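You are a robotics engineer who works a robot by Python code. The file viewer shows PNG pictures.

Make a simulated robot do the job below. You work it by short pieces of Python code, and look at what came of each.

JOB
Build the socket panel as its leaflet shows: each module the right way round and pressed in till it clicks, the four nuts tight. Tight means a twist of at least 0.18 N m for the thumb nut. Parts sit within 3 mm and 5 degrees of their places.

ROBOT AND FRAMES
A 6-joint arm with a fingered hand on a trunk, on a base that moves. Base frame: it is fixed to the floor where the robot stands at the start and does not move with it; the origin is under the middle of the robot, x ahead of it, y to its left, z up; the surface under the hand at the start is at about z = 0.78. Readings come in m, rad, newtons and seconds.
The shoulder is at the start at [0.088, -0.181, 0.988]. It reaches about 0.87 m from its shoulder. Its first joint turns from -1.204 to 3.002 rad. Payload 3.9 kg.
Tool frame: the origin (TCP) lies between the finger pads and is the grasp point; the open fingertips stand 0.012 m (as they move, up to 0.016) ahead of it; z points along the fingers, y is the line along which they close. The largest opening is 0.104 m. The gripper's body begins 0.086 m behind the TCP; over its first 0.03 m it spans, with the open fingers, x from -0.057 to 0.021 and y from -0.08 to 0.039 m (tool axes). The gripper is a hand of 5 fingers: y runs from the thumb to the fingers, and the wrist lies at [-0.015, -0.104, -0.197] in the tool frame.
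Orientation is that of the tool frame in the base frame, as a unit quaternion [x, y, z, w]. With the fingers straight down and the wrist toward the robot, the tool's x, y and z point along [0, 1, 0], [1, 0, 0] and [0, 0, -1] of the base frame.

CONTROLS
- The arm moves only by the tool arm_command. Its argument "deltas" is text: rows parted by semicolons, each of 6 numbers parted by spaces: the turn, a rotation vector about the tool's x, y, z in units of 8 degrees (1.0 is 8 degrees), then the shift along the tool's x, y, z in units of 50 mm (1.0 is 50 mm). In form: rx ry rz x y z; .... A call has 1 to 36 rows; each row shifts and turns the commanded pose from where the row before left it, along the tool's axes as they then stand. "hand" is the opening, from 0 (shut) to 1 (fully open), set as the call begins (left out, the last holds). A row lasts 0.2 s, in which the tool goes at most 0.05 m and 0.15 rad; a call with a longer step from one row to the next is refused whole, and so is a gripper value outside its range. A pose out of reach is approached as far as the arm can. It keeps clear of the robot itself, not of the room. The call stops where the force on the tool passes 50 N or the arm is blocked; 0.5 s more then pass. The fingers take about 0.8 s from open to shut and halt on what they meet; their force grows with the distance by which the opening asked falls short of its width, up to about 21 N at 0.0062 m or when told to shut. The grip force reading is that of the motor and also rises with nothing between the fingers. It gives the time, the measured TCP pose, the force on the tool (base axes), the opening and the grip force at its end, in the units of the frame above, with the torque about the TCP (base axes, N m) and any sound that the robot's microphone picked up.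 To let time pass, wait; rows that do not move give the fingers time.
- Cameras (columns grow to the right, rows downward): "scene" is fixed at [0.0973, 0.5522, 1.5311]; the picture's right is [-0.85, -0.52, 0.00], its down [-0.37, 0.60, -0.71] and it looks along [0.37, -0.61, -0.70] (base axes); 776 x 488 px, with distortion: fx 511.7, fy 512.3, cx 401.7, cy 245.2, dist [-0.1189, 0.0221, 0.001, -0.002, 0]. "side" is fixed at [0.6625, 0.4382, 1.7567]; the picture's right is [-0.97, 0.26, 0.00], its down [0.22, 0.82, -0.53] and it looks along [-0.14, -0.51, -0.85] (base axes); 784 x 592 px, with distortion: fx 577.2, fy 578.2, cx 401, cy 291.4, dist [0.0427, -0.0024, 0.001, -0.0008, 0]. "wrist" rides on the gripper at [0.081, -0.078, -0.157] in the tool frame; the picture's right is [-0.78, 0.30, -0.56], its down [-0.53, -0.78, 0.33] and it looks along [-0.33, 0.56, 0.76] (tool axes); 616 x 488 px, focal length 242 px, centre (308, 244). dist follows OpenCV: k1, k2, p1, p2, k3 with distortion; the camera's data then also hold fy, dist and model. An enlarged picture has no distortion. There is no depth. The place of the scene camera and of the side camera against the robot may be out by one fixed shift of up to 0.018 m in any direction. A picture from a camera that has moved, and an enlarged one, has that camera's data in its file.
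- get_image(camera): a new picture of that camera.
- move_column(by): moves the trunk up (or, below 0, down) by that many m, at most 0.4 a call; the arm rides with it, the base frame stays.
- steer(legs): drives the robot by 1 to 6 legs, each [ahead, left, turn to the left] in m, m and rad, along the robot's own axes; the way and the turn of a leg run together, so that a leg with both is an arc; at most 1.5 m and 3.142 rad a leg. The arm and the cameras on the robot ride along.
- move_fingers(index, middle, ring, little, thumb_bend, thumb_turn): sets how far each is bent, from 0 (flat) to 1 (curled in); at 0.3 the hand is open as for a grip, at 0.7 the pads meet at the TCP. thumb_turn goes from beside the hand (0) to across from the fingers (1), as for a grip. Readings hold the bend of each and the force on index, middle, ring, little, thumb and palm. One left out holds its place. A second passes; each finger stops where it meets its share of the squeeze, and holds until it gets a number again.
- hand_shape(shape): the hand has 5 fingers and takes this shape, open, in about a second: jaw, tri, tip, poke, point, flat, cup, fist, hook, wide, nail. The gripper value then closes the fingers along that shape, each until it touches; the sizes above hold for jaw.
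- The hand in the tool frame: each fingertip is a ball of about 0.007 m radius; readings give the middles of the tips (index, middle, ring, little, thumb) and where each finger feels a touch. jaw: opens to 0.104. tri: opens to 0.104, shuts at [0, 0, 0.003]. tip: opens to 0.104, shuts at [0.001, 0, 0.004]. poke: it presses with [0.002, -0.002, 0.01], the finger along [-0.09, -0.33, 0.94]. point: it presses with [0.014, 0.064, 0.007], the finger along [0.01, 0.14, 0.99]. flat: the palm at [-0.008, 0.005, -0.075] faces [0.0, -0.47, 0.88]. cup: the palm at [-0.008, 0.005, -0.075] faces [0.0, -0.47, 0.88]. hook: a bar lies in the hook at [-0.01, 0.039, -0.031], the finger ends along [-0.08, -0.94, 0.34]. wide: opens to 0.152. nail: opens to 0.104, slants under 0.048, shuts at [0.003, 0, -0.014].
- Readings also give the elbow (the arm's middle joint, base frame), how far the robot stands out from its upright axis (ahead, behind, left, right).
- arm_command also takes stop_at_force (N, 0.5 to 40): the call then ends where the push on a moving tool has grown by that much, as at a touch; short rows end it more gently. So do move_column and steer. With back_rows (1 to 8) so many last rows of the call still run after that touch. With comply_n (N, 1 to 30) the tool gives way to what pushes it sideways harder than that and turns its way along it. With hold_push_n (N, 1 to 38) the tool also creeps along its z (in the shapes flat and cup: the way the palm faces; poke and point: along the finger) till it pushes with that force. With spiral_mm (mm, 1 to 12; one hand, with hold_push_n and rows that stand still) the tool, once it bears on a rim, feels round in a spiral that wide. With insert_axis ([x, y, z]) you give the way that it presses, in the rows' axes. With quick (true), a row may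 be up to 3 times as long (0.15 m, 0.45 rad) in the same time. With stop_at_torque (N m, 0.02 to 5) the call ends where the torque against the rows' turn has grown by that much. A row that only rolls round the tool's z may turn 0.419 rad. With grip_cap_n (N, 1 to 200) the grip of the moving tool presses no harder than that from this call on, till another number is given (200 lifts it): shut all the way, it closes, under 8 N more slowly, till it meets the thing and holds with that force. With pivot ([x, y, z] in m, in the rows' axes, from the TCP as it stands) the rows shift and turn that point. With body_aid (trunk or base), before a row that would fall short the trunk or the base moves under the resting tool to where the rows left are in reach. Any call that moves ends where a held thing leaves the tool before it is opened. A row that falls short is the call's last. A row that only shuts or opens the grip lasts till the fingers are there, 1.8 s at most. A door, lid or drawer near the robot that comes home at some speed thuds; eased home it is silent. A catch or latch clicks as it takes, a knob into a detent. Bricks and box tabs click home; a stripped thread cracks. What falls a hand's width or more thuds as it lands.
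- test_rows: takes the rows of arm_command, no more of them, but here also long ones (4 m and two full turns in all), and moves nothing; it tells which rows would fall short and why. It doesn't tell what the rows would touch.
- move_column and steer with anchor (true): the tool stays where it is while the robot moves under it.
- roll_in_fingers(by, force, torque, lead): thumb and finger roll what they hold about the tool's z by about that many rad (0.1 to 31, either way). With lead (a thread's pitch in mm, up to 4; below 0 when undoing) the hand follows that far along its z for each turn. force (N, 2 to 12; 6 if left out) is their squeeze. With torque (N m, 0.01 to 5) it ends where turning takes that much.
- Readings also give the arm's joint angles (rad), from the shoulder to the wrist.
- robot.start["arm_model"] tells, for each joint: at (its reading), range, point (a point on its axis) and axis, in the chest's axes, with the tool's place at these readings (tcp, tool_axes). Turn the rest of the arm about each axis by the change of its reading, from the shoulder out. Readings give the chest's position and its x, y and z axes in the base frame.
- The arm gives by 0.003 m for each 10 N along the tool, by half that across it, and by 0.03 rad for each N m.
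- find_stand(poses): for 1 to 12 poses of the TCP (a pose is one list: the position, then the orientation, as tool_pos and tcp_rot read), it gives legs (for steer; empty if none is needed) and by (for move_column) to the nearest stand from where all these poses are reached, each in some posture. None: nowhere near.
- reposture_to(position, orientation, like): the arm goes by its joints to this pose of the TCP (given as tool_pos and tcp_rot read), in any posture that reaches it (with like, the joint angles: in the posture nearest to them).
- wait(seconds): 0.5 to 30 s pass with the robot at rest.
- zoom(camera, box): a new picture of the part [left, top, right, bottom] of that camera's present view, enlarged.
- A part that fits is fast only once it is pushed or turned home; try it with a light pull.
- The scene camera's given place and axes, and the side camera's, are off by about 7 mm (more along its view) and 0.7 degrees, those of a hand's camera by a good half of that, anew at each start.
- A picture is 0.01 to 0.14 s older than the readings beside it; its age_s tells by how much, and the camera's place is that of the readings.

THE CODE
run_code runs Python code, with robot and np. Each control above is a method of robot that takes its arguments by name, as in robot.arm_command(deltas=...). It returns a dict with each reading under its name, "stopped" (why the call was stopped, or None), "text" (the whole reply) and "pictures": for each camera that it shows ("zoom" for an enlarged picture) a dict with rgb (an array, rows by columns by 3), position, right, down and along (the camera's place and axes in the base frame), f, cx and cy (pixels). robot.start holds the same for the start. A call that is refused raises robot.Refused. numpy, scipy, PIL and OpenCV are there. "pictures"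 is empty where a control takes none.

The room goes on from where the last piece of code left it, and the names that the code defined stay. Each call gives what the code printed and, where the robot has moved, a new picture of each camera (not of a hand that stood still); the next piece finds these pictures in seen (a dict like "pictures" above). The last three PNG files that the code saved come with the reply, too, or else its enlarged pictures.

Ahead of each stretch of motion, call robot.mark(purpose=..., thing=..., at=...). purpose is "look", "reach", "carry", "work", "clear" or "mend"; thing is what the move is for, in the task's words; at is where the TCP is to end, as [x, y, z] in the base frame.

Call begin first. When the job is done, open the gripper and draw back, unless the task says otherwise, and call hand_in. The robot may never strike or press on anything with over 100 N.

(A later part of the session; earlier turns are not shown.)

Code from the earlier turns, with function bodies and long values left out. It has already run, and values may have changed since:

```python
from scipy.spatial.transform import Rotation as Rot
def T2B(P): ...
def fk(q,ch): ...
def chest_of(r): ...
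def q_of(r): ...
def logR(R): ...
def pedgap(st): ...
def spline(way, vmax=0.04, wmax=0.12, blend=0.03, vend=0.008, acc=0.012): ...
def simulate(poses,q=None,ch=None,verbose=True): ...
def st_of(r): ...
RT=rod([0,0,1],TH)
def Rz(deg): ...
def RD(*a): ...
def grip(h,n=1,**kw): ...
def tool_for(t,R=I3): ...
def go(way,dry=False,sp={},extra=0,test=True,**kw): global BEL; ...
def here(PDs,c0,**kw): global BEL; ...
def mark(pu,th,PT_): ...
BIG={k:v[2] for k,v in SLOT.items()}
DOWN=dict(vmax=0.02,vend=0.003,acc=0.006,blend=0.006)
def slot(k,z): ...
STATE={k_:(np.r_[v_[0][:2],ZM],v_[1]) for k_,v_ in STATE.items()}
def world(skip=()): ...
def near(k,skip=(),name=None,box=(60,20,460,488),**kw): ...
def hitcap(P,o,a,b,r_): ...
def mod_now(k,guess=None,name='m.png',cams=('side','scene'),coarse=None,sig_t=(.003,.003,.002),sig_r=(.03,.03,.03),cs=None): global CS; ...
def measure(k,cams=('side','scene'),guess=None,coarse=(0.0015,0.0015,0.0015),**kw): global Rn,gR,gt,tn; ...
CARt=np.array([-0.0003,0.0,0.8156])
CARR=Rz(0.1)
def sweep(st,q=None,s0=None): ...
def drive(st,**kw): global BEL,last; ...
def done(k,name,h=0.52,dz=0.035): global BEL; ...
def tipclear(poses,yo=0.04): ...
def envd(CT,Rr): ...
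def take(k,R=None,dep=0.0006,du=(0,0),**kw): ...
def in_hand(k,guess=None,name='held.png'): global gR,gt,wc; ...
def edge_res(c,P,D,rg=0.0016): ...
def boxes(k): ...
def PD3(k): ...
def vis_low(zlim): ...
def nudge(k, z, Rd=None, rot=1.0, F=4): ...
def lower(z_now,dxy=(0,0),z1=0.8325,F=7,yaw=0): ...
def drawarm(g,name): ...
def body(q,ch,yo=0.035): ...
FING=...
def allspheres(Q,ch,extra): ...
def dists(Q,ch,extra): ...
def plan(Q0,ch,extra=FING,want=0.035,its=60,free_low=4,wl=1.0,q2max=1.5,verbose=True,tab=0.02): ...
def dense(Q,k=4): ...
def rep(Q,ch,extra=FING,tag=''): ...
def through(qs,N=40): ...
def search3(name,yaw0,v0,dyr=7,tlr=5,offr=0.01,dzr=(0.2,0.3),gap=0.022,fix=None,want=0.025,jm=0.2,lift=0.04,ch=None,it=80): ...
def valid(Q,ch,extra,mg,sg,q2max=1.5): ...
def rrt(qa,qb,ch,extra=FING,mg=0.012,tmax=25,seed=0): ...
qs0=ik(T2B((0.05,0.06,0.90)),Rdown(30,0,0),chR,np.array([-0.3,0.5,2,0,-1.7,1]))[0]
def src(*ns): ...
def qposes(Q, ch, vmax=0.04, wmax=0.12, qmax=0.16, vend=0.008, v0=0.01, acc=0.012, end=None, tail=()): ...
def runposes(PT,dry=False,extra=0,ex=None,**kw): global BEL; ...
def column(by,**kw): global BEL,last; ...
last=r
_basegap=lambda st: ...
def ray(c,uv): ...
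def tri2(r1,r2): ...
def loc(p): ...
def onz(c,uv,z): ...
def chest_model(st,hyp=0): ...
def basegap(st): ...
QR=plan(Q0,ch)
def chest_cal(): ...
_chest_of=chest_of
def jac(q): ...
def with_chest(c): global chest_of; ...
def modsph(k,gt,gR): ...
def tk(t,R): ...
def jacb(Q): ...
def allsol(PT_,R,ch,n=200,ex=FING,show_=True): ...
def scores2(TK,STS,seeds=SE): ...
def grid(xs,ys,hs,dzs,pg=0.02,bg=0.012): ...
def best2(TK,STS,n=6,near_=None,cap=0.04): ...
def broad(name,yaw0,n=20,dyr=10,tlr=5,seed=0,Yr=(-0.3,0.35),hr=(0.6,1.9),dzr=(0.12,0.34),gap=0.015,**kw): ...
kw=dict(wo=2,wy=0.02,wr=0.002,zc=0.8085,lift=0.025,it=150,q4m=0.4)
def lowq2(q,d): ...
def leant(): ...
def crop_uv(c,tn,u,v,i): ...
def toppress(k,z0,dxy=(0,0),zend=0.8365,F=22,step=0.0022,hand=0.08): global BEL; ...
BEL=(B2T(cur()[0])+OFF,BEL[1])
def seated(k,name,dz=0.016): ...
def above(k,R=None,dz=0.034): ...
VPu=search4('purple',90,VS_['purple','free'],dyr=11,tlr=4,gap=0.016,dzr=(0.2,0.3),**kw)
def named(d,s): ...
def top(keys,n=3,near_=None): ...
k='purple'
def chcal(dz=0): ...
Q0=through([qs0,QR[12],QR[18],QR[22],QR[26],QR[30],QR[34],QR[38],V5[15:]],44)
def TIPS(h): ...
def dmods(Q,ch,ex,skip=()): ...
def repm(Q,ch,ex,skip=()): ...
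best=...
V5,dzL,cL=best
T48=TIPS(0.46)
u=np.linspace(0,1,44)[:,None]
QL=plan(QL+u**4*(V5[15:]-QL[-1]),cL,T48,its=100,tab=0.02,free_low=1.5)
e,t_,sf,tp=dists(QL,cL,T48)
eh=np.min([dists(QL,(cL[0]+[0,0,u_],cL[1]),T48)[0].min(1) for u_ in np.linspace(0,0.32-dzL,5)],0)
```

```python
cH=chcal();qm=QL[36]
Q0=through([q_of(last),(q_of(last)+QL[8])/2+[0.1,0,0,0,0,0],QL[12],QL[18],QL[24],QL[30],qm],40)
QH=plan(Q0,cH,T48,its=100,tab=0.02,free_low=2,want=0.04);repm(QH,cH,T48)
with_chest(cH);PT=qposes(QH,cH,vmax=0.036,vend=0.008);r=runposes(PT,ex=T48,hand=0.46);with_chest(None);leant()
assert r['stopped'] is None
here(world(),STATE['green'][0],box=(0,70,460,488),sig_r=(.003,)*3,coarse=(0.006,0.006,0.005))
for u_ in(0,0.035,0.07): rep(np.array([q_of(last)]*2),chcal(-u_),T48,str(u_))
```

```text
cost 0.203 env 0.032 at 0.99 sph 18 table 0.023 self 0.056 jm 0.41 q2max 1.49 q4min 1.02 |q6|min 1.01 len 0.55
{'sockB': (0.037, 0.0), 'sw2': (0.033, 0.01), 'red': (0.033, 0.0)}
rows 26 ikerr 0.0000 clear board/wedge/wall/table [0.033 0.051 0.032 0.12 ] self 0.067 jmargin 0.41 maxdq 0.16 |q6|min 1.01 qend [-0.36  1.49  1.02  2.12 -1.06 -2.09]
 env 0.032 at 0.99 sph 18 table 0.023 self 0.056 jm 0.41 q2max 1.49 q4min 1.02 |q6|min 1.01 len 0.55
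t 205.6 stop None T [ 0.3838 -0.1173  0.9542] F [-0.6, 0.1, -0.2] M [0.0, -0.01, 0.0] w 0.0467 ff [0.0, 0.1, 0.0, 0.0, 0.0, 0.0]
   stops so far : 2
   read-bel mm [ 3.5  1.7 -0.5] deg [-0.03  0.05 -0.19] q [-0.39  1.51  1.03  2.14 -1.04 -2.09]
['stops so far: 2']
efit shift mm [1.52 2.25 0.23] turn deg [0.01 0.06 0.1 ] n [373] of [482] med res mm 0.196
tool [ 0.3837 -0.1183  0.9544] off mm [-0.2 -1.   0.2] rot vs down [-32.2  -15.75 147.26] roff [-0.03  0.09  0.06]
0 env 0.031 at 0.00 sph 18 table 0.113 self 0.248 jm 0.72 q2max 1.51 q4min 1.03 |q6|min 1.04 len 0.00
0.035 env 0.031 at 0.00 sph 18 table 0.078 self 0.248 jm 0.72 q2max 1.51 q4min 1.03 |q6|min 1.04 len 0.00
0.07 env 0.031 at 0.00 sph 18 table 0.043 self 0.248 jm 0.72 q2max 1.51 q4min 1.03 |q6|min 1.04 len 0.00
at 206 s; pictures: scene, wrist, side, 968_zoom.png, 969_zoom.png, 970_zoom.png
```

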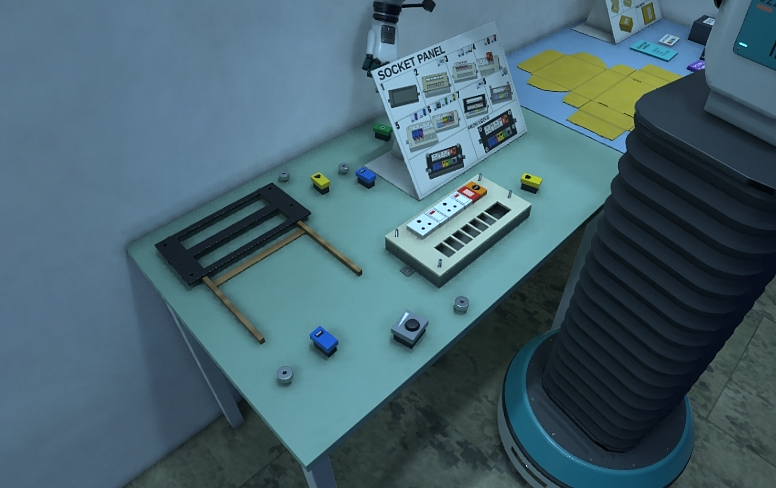

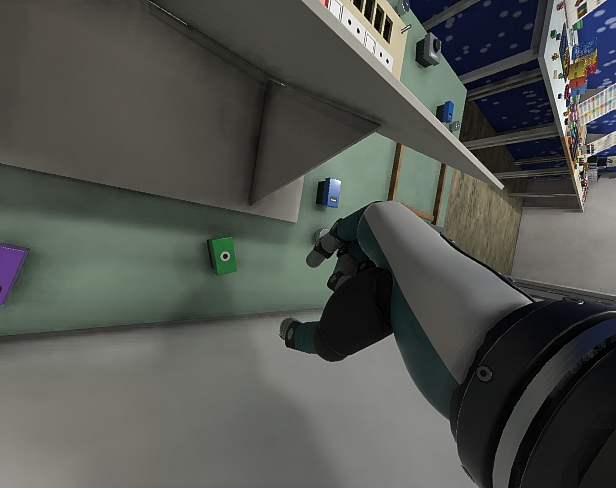

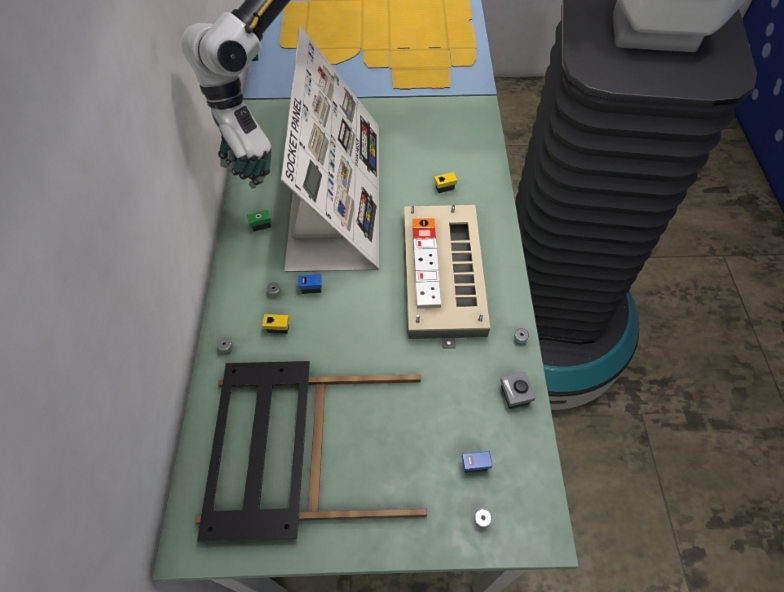

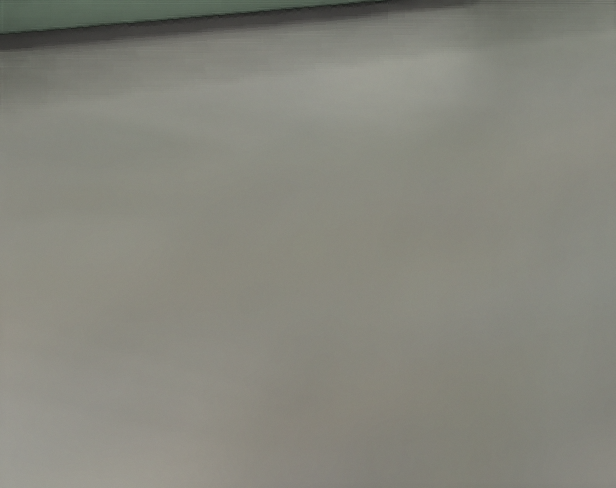

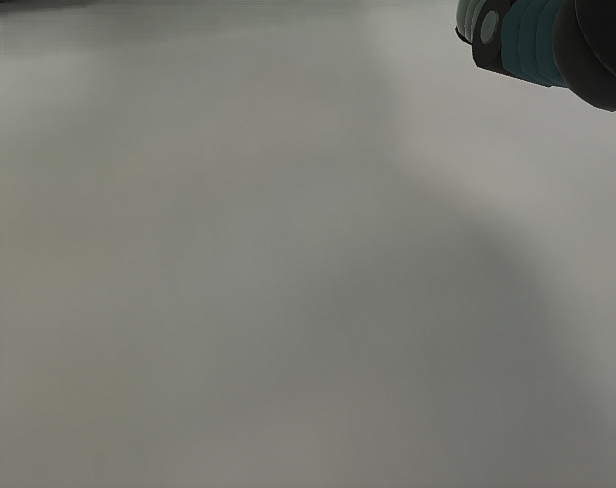

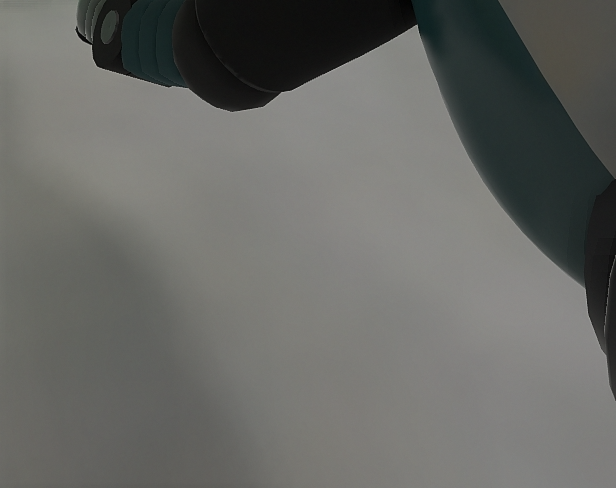

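```python
r=column(-0.068);leant();assert r['stopped'] is None
here(world(),STATE['green'][0],box=(0,70,460,488),sig_r=(.003,)*3,coarse=(0.004,0.004,0.004),name='w.png')
cL=chcal();V5=search4('purple',90,V5,dyr=11,tlr=4,gap=-1,fix=st_of(last),ch=cL,**kw);print(np.round(jac(V5[4:10]),3))
Q1=plan(through([q_of(last),QL[39],QL[41],V5[15:]],22),cL,T48,want=0.03,q2max=1.53,tab=0.02,free_low=1.2,its=100);repm(Q1,cL,T48)
e,t_,sf,tp=dists(Q1,cL,T48);print(np.c_[Q1,tp,e.min(1),t_.min(1)].round(3)[::3])
```

```text
t 207.0 stop None T [ 0.3833 -0.1166  0.887 ] F [-0.5, -0.6, 0.5] M [-0.02, -0.03, 0.02] w 0.0467 ff [0.0, 0.0, 0.1, 0.0, 0.0, 0.0]
stance [-0.3799 -0.2669  1.4069  0.252 ] q [-0.49  1.57  1.01  2.29 -1.   -2.15]
['stops so far: 2']
efit shift mm [ 1.33  1.29 -1.12] turn deg [ 0.31  0.35 -0.11] n [269] of [302] med res mm 0.132
tool [ 0.3847 -0.118   0.8888] off mm [ 1.3 -1.3  1.8] rot vs down [-32.82 -15.48 147.32] roff [-0.28 -0.26  0.18]
ok purple 90 cl 0.016 st [-0.38 -0.27  1.41  0.25] q [-0.49  1.29  0.4   2.66 -1.06 -1.79] tilt/roll/dyaw [ 2. -6.  8.] off -0.008
    hover q [-0.65  1.4   0.54  2.66 -1.07 -1.82]
[-0.566  0.011]
cost 0.146 env 0.016 at 0.96 sph 18 table 0.001 self 0.245 jm 0.14 q2max 1.57 q4min 0.54 |q6|min 0.90 len 0.20
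{'purple': (0.019, 0.98), 'green': (0.022, 0.81)}
[[-0.489  1.574  1.014  2.292 -0.995 -2.149  0.385 -0.118  0.889  0.031  0.047]
 [-0.447  1.505  0.955  2.356 -0.972 -2.16   0.385 -0.12   0.872  0.029  0.034]
 [-0.482  1.502  0.933  2.434 -0.944 -2.172  0.385 -0.126  0.866  0.029  0.029]
 [-0.53   1.512  0.915  2.517 -0.923 -2.182  0.386 -0.133  0.862  0.03   0.026]
 [-0.582  1.522  0.894  2.599 -0.907 -2.189  0.387 -0.141  0.859  0.03   0.023]
 [-0.634  1.53   0.863  2.674 -0.907 -2.181  0.389 -0.155  0.856  0.029  0.021]
 [-0.68   1.517  0.784  2.715 -0.956 -2.111  0.392 -0.193  0.852  0.022  0.017]
 [-0.648  1.397  0.539  2.662 -1.074 -1.818  0.395 -0.299  0.837  0.016  0.001]]
at 207 s; pictures: scene, wrist, side, w.png
```

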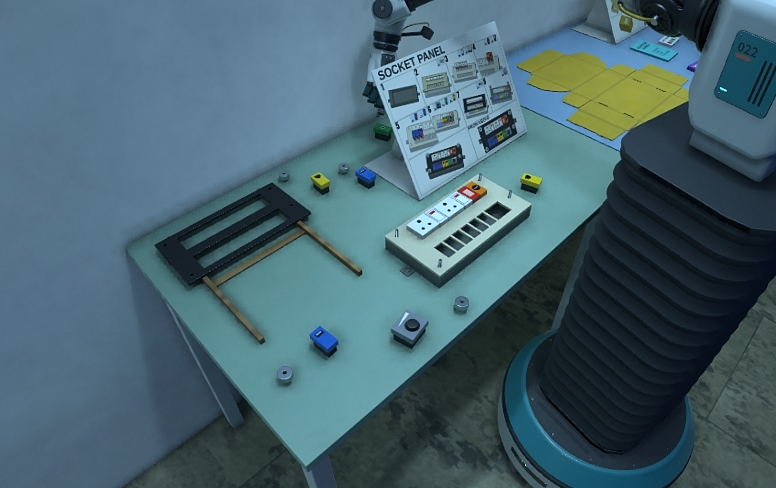

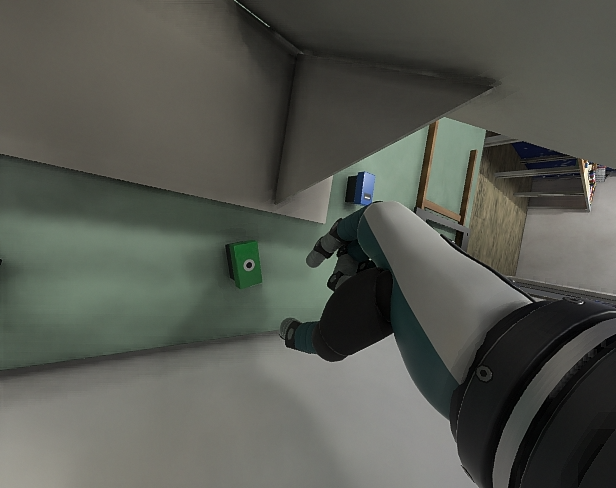

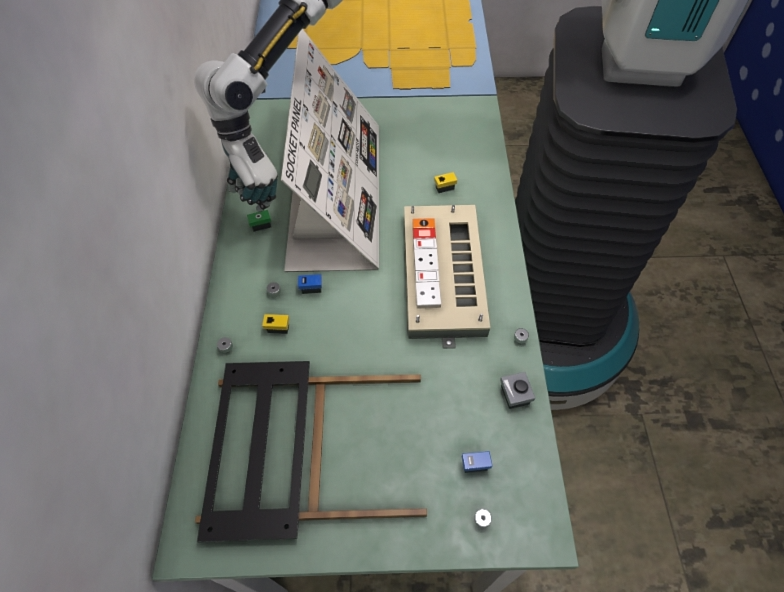

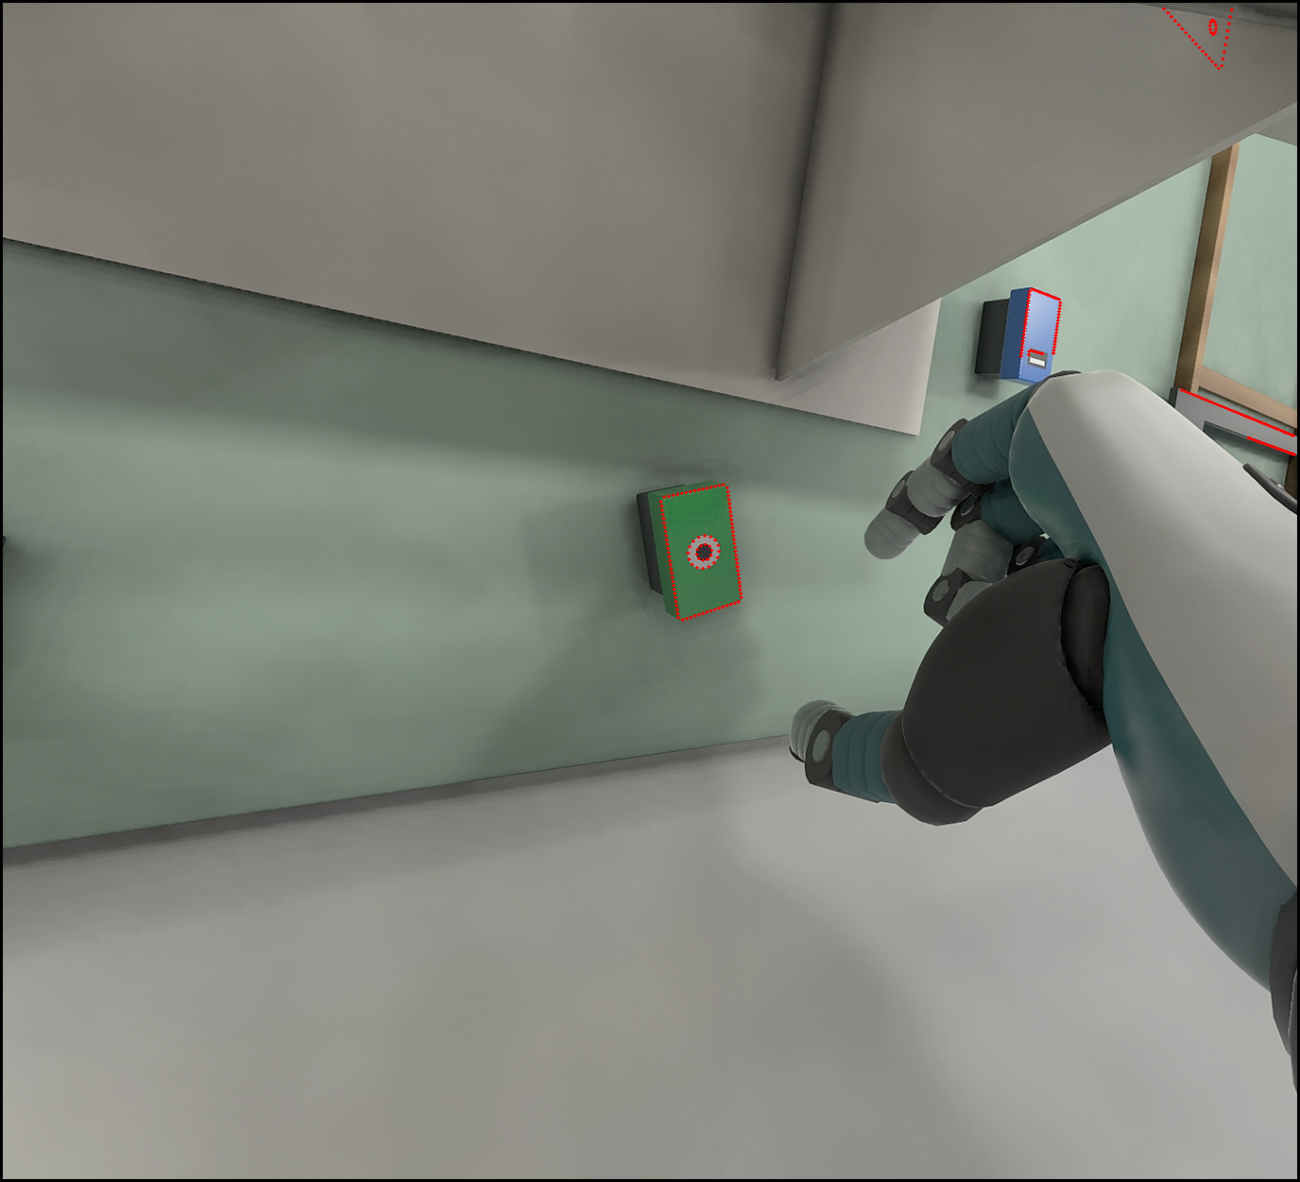

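```python
C1=[through([q_of(last),V5[15:]],16),plan(through([q_of(last),V5[15:]],16),cL,T48,want=0.02,q2max=1.58,tab=0.008,free_low=1.2,its=100,verbose=False)]
for Q in C1: rep(Q,cL,T48);repm(Q,cL,T48)
Q1=C1[0];e,t_,sf,tp=dists(dense(Q1),cL,T48);assert e.min()>0.013 and min(v.min() for v in dmods(dense(Q1),cL,T48).values())>0.012
with_chest(cL);PT=qposes(Q1,cL,vmax=0.02,wmax=0.09,qmax=0.1,vend=0.004,v0=0.005,acc=0.006);r=runposes(PT,ex=T48,extra=1);with_chest(None);leant()
near('purple',box=(60,70,460,488),name='w.png');rep(np.array([q_of(last)]*2),chcal(),T48)
```

```text
env 0.012 at 0.67 sph 18 table 0.001 self 0.245 jm 0.20 q2max 1.57 q4min 0.54 |q6|min 0.99 len 0.19
{'purple': (0.019, 0.92), 'green': (0.028, 0.36)}
 env 0.016 at 0.93 sph 18 table 0.001 self 0.245 jm 0.15 q2max 1.57 q4min 0.54 |q6|min 0.99 len 0.19
{'purple': (0.018, 0.92), 'green': (0.023, 0.44)}
Traceback (most recent call last):
  File "code142", line 3, in <module>
    Q1=C1[0];e,t_,sf,tp=dists(dense(Q1),cL,T48);assert e.min()>0.013 and min(v.min() for v in dmods(dense(Q1),cL,T48).values())>0.012
                                                       ^^^^^^^^^^^^^^^^^^^^^^^^^^^^^^^^^^^^^^^^^^^^^^^^^^^^^^^^^^^^^^^^^^^^^^^^^^^^^^
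AssertionError
at 207 s; pictures: none, as the robot has not moved
```

```python
Q1=C1[1]
with_chest(cL);PT=qposes(Q1,cL,vmax=0.02,wmax=0.09,qmax=0.1,vend=0.004,v0=0.005,acc=0.006);r=runposes(PT,ex=T48,extra=1);with_chest(None);leant()
near('purple',box=(60,70,460,488),name='w.png');rep(np.array([q_of(last)]*2),chcal(),T48)
```

```text
rows 15 ikerr 0.0000 clear board/wedge/wall/table [0.016 0.021 0.016 0.077] self 0.245 jmargin 0.15 maxdq 0.05 |q6|min 1.00 qend [-0.65  1.4   0.54  2.66 -1.07 -1.82]
 env 0.016 at 0.87 sph 18 table 0.001 self 0.245 jm 0.15 q2max 1.57 q4min 0.54 |q6|min 0.99 len 0.19
t 210.5 stop None T [ 0.3947 -0.3016  0.8325] F [-0.5, -0.2, -0.1] M [-0.03, -0.01, 0.02] w 0.0467 ff [0.1, 0.1, 0.0, 0.1, 0.0, 0.0]
   stops so far : 2
   read-bel mm [ 0.7 -3.4 -2.8] deg [0.44 0.43 0.06] q [-0.58  1.38  0.51  2.6  -1.1  -1.82]
['stops so far: 2']
efit shift mm [ 1.6   0.01 -1.34] turn deg [0.1  0.39 0.03] n [327] of [336] med res mm 0.066
tool [ 0.3947 -0.3029  0.8337] off mm [-0.1 -1.3  1.2] rot vs down [-11.87   1.94  98.11] roff [-0.15 -0.34 -0.07]
 env 0.016 at 0.00 sph 16 table -0.002 self 0.244 jm 0.26 q2max 1.38 q4min 0.51 |q6|min 1.10 len 0.00
at 211 s; pictures: scene, wrist, side, w.png
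```

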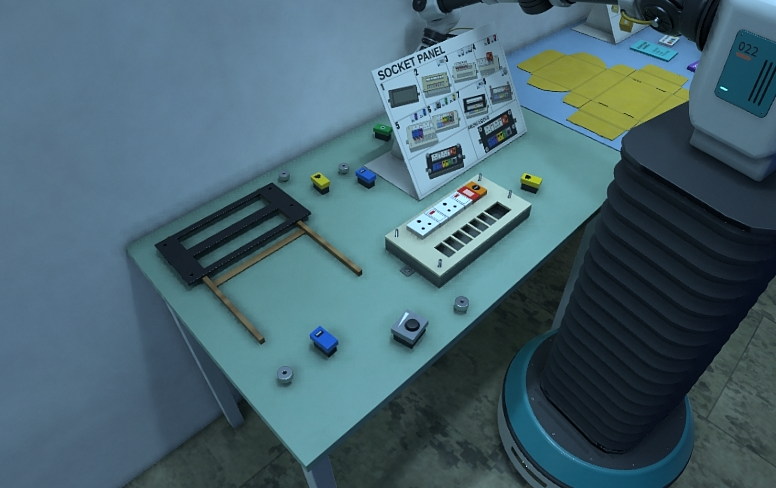

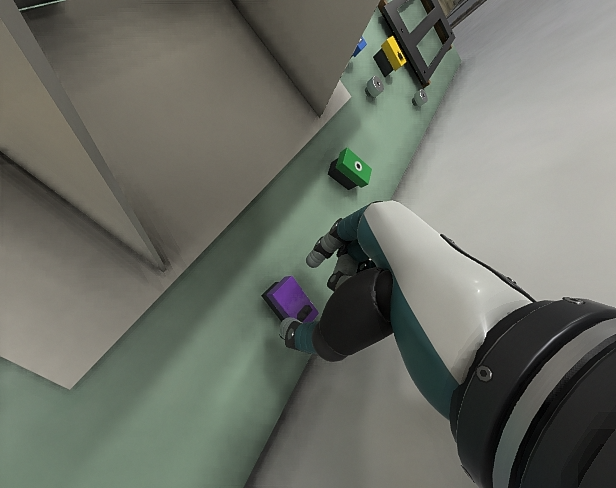

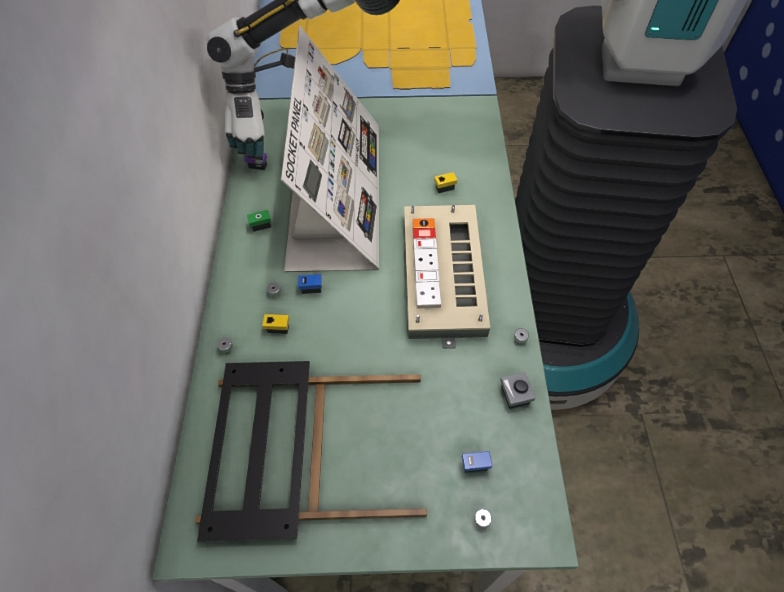

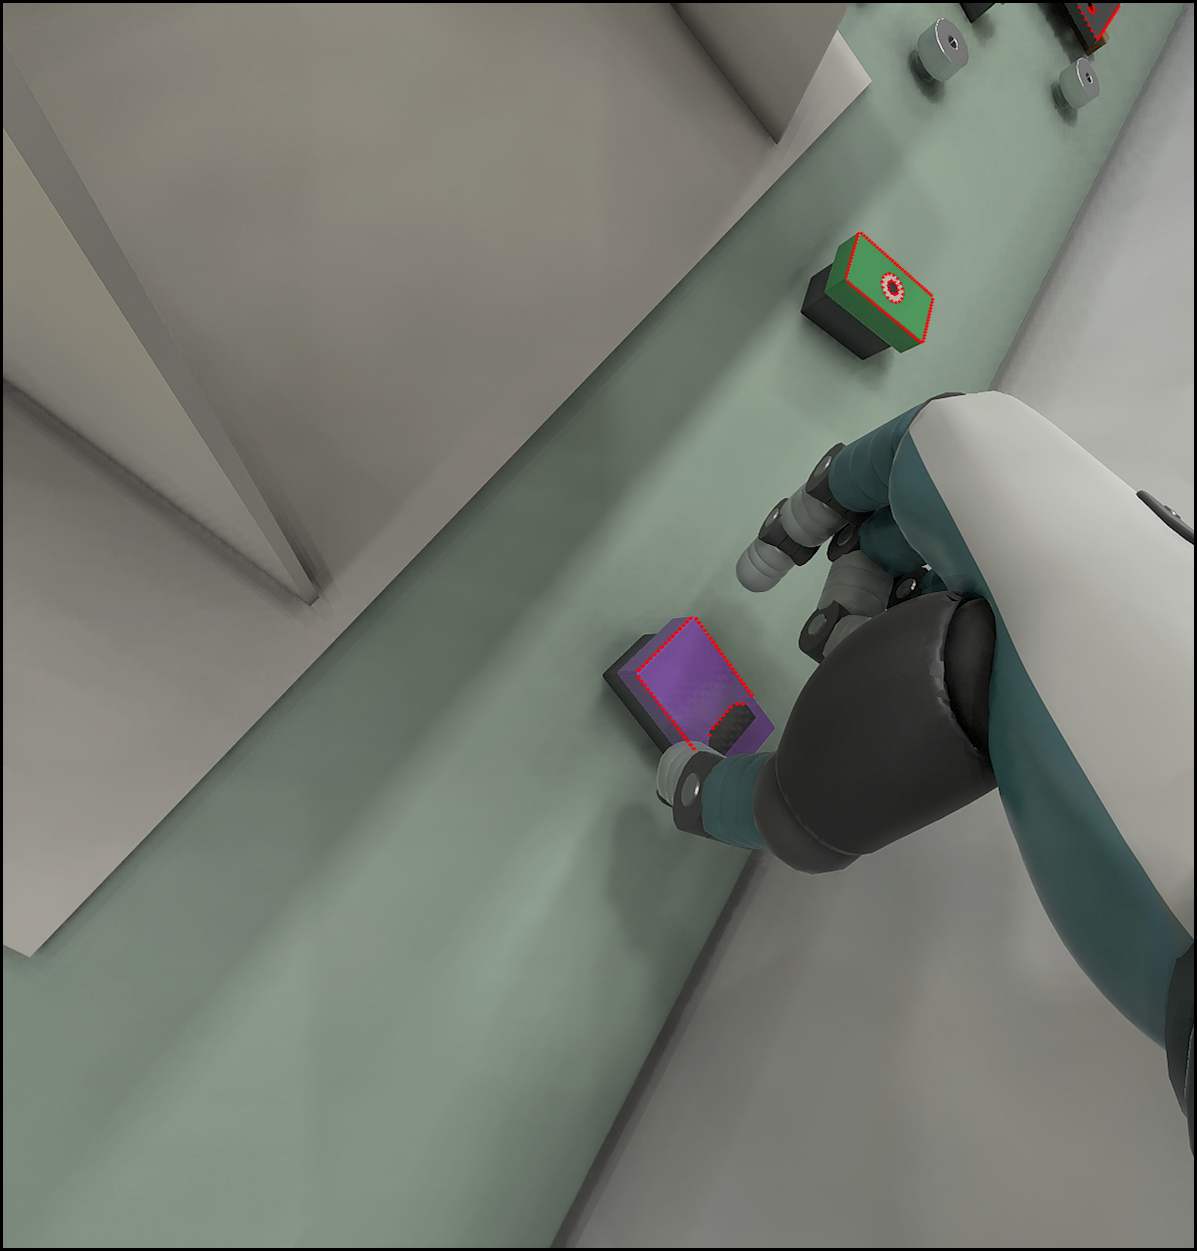

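```python
cL=chcal();kw2=dict(kw,zc=0.8095,lift=0.02)
V5=search4('purple',90,V5,dyr=9,tlr=2,gap=-1,fix=st_of(last),ch=cL,**kw2);print(np.round(jac(V5[4:10]),3))
def grasp_of(k,v,dep): 
    t_,R_=STATE[k];Rg=R_@RD(90+np.degrees(v[14]),np.degrees(v[10]),np.degrees(v[11]));return t_+R_@[v[13],0,-dep]-Rg@[0,0,0.0037],Rg
pg,Rg=grasp_of(k,V5,0.0011)
with_chest(cL)
way=[(pg+[-0.001,0.001,0.011],BEL[1]@Rot.from_rotvec(0.65*logR(BEL[1].T@Rg)).as_matrix()),(pg,Rg)]
poses=spline([(T2B(BEL[0]),RT@BEL[1])]+[(T2B(a),RT@b) for a,b in way],**dict(DOWN,vmax=0.006,wmax=0.04));Q,e=simulate(poses);Q=np.vstack([q_of(last),Q]);rep(Q,cL,T48);repm(Q,cL,T48)
assert dists(dense(Q),cL,T48)[0].min()>0.012 and dmods(dense(Q),cL,T48)['purple'].min()>0.003
go(way,sp=dict(DOWN,vmax=0.006,wmax=0.04),extra=1);with_chest(None);leant()
near(k,box=(60,70,460,488));print('vs target mm',((BEL[0]-pg)*1000).round(1),q_of(last).round(2));rep(np.array([q_of(last)]*2),chcal(),T48)
```

```text
ok purple 90 cl 0.018 st [-0.38 -0.27  1.41  0.25] q [-0.49  1.29  0.4   2.66 -1.07 -1.82] tilt/roll/dyaw [ 2. -7.  9.] off -0.009
    hover q [-0.64  1.39  0.55  2.66 -1.05 -1.83]
[-0.567  0.011]
rows 6 ikerr 0.0000 clear board/wedge/wall/table [0.018 0.018 0.017 0.057] self 0.240 jmargin 0.16 maxdq 0.04 |q6|min 1.06 qend [-0.49  1.29  0.4   2.66 -1.07 -1.82]
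 env 0.016 at 0.00 sph 16 table -0.018 self 0.240 jm 0.16 q2max 1.38 q4min 0.40 |q6|min 1.06 len 0.02
{'purple': (0.01, 0.96)}
rows 6 ikerr 0.0000 clear board/wedge/wall/table [0.018 0.018 0.017 0.057] self 0.240 jmargin 0.16 maxdq 0.04 |q6|min 1.06 qend [-0.49  1.29  0.4   2.66 -1.07 -1.82]
t 212.2 stop None T [ 0.3992 -0.3055  0.8122] F [0.3, 0.7, -0.7] M [0.0, -0.02, -0.02] w 0.0467 ff [0.0, 0.0, 0.0, 0.1, 0.1, 0.0]
   stops so far : 2
   read-bel mm [ 1.6 -0.1  0.4] deg [0.12 0.43 0.01]
['stops so far: 2']
efit shift mm [1.5  1.4  0.04] turn deg [0.03 0.17 0.08] n [261] of [261] med res mm 0.061
tool [ 0.3974 -0.3067  0.8132] off mm [-1.8 -1.2  1. ] rot vs down [-6.68 -3.52 87.65] roff [-0.12 -0.29 -0.03]
vs target mm [-0.1  0.1  0.2] [-0.48  1.29  0.4   2.66 -1.07 -1.81]
 env 0.018 at 0.00 sph 35 table -0.018 self 0.240 jm 0.20 q2max 1.29 q4min 0.40 |q6|min 1.07 len 0.00
at 212 s; pictures: scene, wrist, side, 1003_zoom.png, 1004_zoom.png, 1005_zoom.png
```

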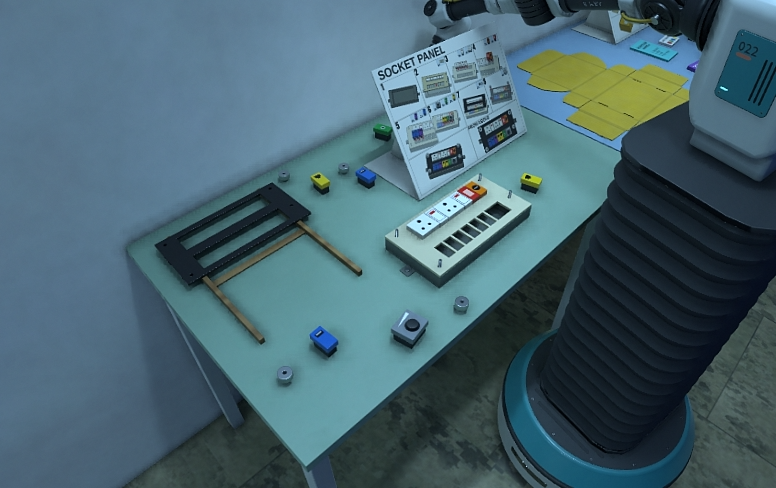

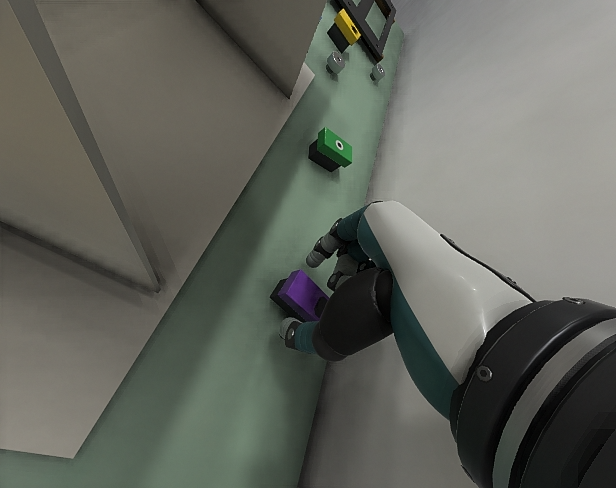

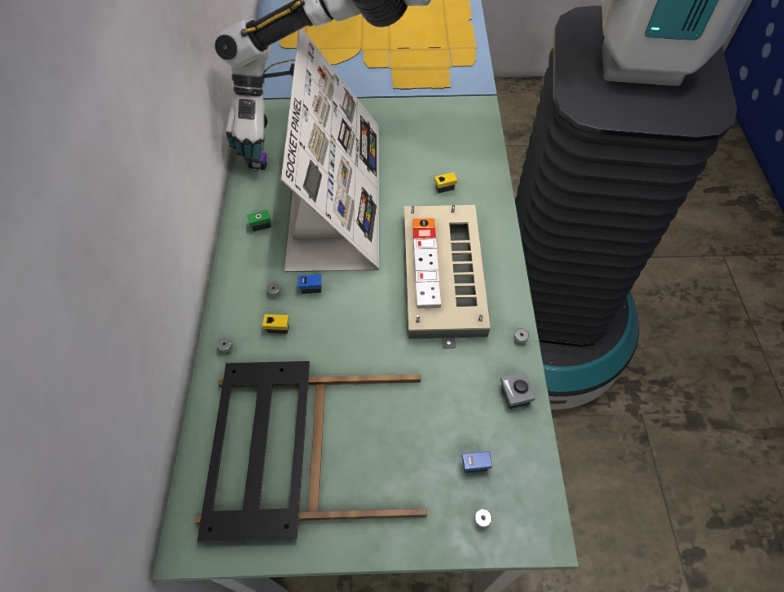

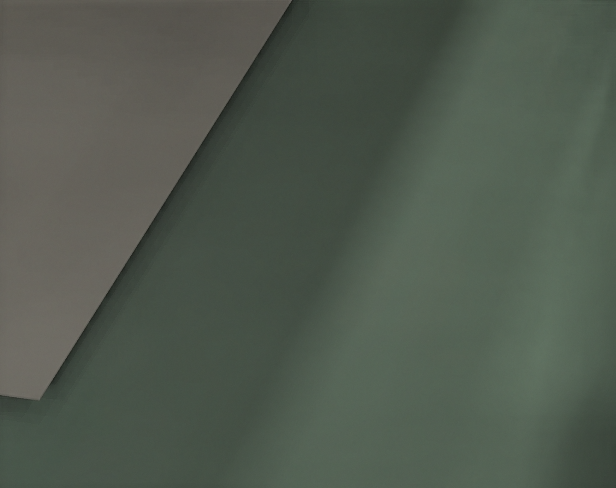

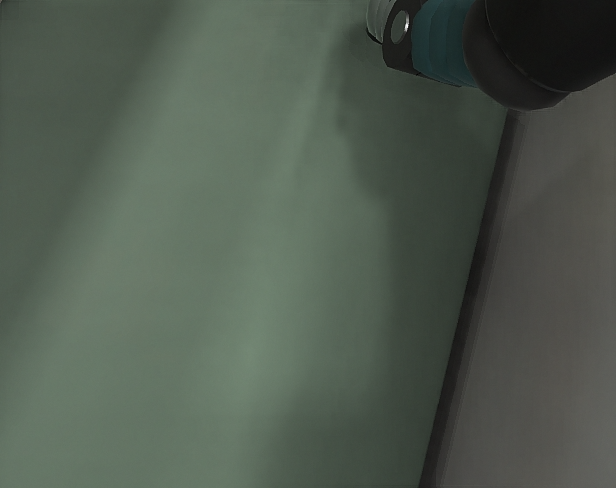

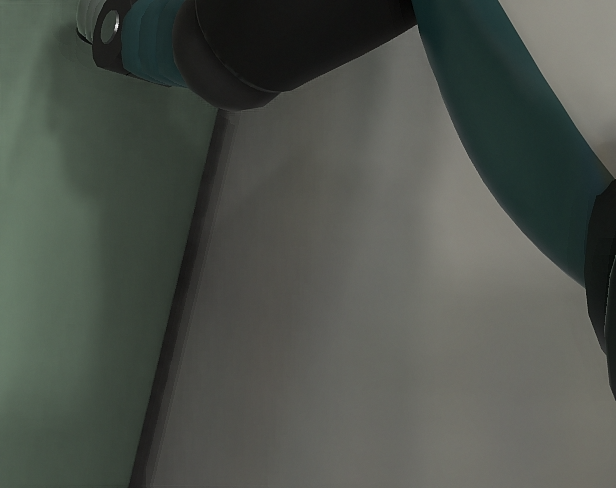

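```python
r=grip(0.0)
tn,Rn=mod_now(k,guess=STATE[k],cams=('side',),coarse=(0.002,0.002,0.001),sig_r=(.08,.08,.08));print(((tn-STATE[k][0])*1000).round(1))
gt,gR=BEL[1].T@(tn-BEL[0]),BEL[1].T@Rn;print(((np.array(last['fingertips'])[[0,4]]-gt)@gR*1000).round(1))
```

```text
t 214.3 stop None T [ 0.3993 -0.3055  0.8122] F [0.6, 0.0, -0.1] M [0.01, 0.01, -0.01] w 0.0203 ff [18.6, 0.0, 0.1, 0.0, 18.7, 0.0]
   mean force : [-0.11, -0.03, -0.03]
   touch : [[0.0019, 0.0132, 0.0037], None, None, None, [-0.0005, -0.0122, 0.0031]]
   stops so far : 2
   tips [[0.0016, 0.0175, 0.0034], [-0.008, -0.0027, -0.0541], [-0.0013, -0.0168, 0.0037]] gripF 20.9
efit shift mm [-0.28  0.88  0.74] turn deg [2.71 0.13 3.81] n [161, 105] of [217, 134] med res mm 0.287
module [ 0.4062 -0.3069  0.8121] off slot mm [ 441.67 -346.39] bottom [ 442.55 -347.08] deg [-1.21 -1.76 -6.64]
[-0.7  1.8  1.6]
[[-11.4  16.5  -2.3]
 [ -5.9 -17.5  -2. ]]
at 214 s; pictures: scene, wrist, side, m.png
```

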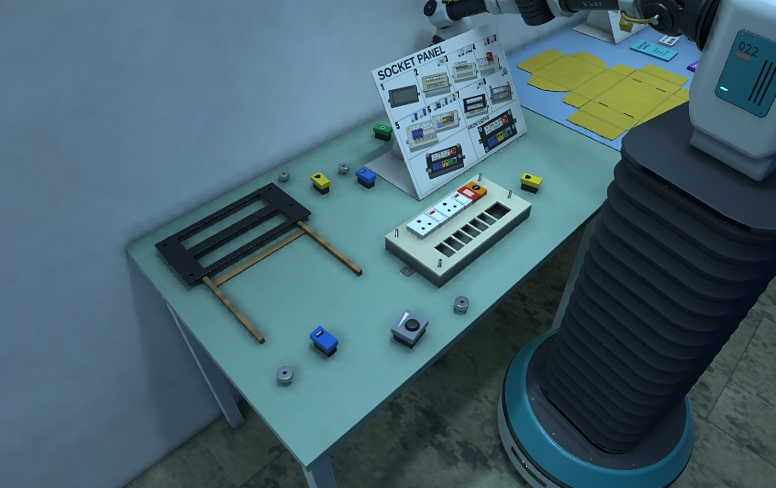

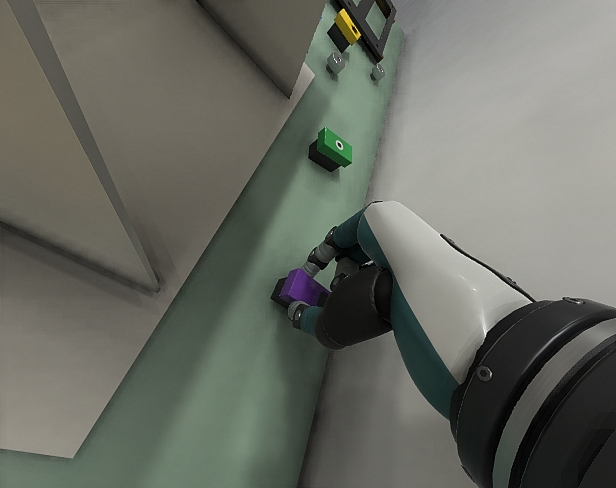

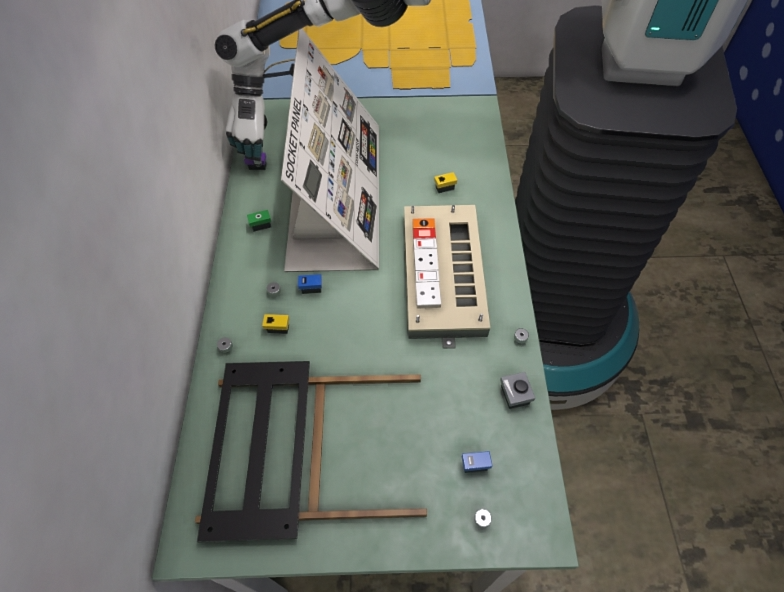

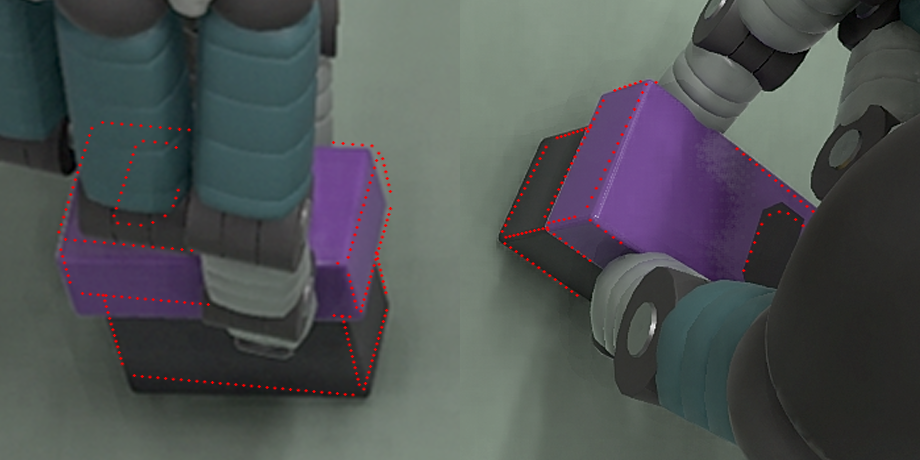

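```python
tn,Rn=mod_now(k,guess=(STATE[k][0]+[0,0.0015,0],Rz(-2)),cs=CS,coarse=(0.002,0.002,0.001),sig_r=(.08,.08,.08));print(((tn-STATE[k][0])*1000).round(1))
gt,gR=BEL[1].T@(tn-BEL[0]),BEL[1].T@Rn;print(gt,((np.array(last['fingertips'])[[0,4]]-gt)@gR*1000).round(1))
EX=TIPS(0.2)+modsph(k,gt,gR);cL=chcal();qa=q_of(last)
for dz in(0.252,0.28,0.30,0.32):
    print(dz)
    for z in(0.83,0.88): allsol(*tool_for(slot(k,z),CARR),chcal(dz-0.252),ex=EX,n=80)
```

```text
efit shift mm [-0.07 -0.03  0.05] turn deg [-0.57 -0.21 -0.22] n [212, 138] of [222, 138] med res mm 0.088
module [ 0.4071 -0.3056  0.8106] off slot mm [ 442.54 -345.08] bottom [ 442.17 -346.26] deg [-2.26  0.64 -3.38]
[0.2 3.1 0.1]
[-0.0093  0.0016  0.0036] [[-11.1  15.8  -1. ]
 [ -7.6 -18.5  -1.2]]
0.252
   [-0.28  0.9   2.09 -2.57  1.01 -2.89] env 0.132 tab 0.061 self 0.151 det 1.89 smin 0.077
   [-0.28  0.28  2.25  0.17 -1.27 -0.04] env 0.145 tab 0.061 self 0.073 det -1.98 smin 0.072
   [-0.23  1.06  2.19 -2.48  1.07 -2.75] env 0.131 tab 0.111 self 0.150 det 1.44 smin 0.058
   [-0.24  0.35  2.37  0.22 -1.42  0.03] env 0.159 tab 0.075 self 0.093 det -1.43 smin 0.053
   [-1.04  2.01  2.28 -0.21 -0.78  1.95] env 0.159 tab 0.111 self 0.150 det 1.06 smin 0.056
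0.28
   [-0.29  0.81  2.03 -2.61  0.96 -2.97] env 0.145 tab 0.061 self 0.152 det 2.15 smin 0.087
   [-0.29  0.25  2.17  0.16 -1.18 -0.07] env 0.145 tab 0.061 self 0.062 det -2.30 smin 0.083
   [-0.26  0.97  2.14 -2.54  1.04 -2.83] env 0.145 tab 0.111 self 0.151 det 1.69 smin 0.068
   [-0.26  0.31  2.3   0.19 -1.34 -0.01] env 0.159 tab 0.102 self 0.083 det -1.73 smin 0.063
0.3
   [-0.3   0.23  2.11  0.15 -1.12 -0.1 ] env 0.145 tab 0.061 self 0.056 det -2.53 smin 0.090
   [-0.27  0.9   2.1  -2.57  1.01 -2.88] env 0.156 tab 0.111 self 0.151 det 1.87 smin 0.076
   [-0.28  0.28  2.25  0.18 -1.27 -0.04] env 0.159 tab 0.111 self 0.074 det -1.96 smin 0.071
0.32
   [-0.3   0.21  2.05  0.14 -1.06 -0.12] env 0.145 tab 0.061 self 0.050 det -2.75 smin 0.097
   [-0.29  0.84  2.05 -2.6   0.98 -2.94] env 0.159 tab 0.111 self 0.152 det 2.06 smin 0.084
   [-0.29  0.26  2.2   0.16 -1.21 -0.06] env 0.159 tab 0.111 self 0.066 det -2.19 smin 0.079
at 214 s; pictures: m.png
```

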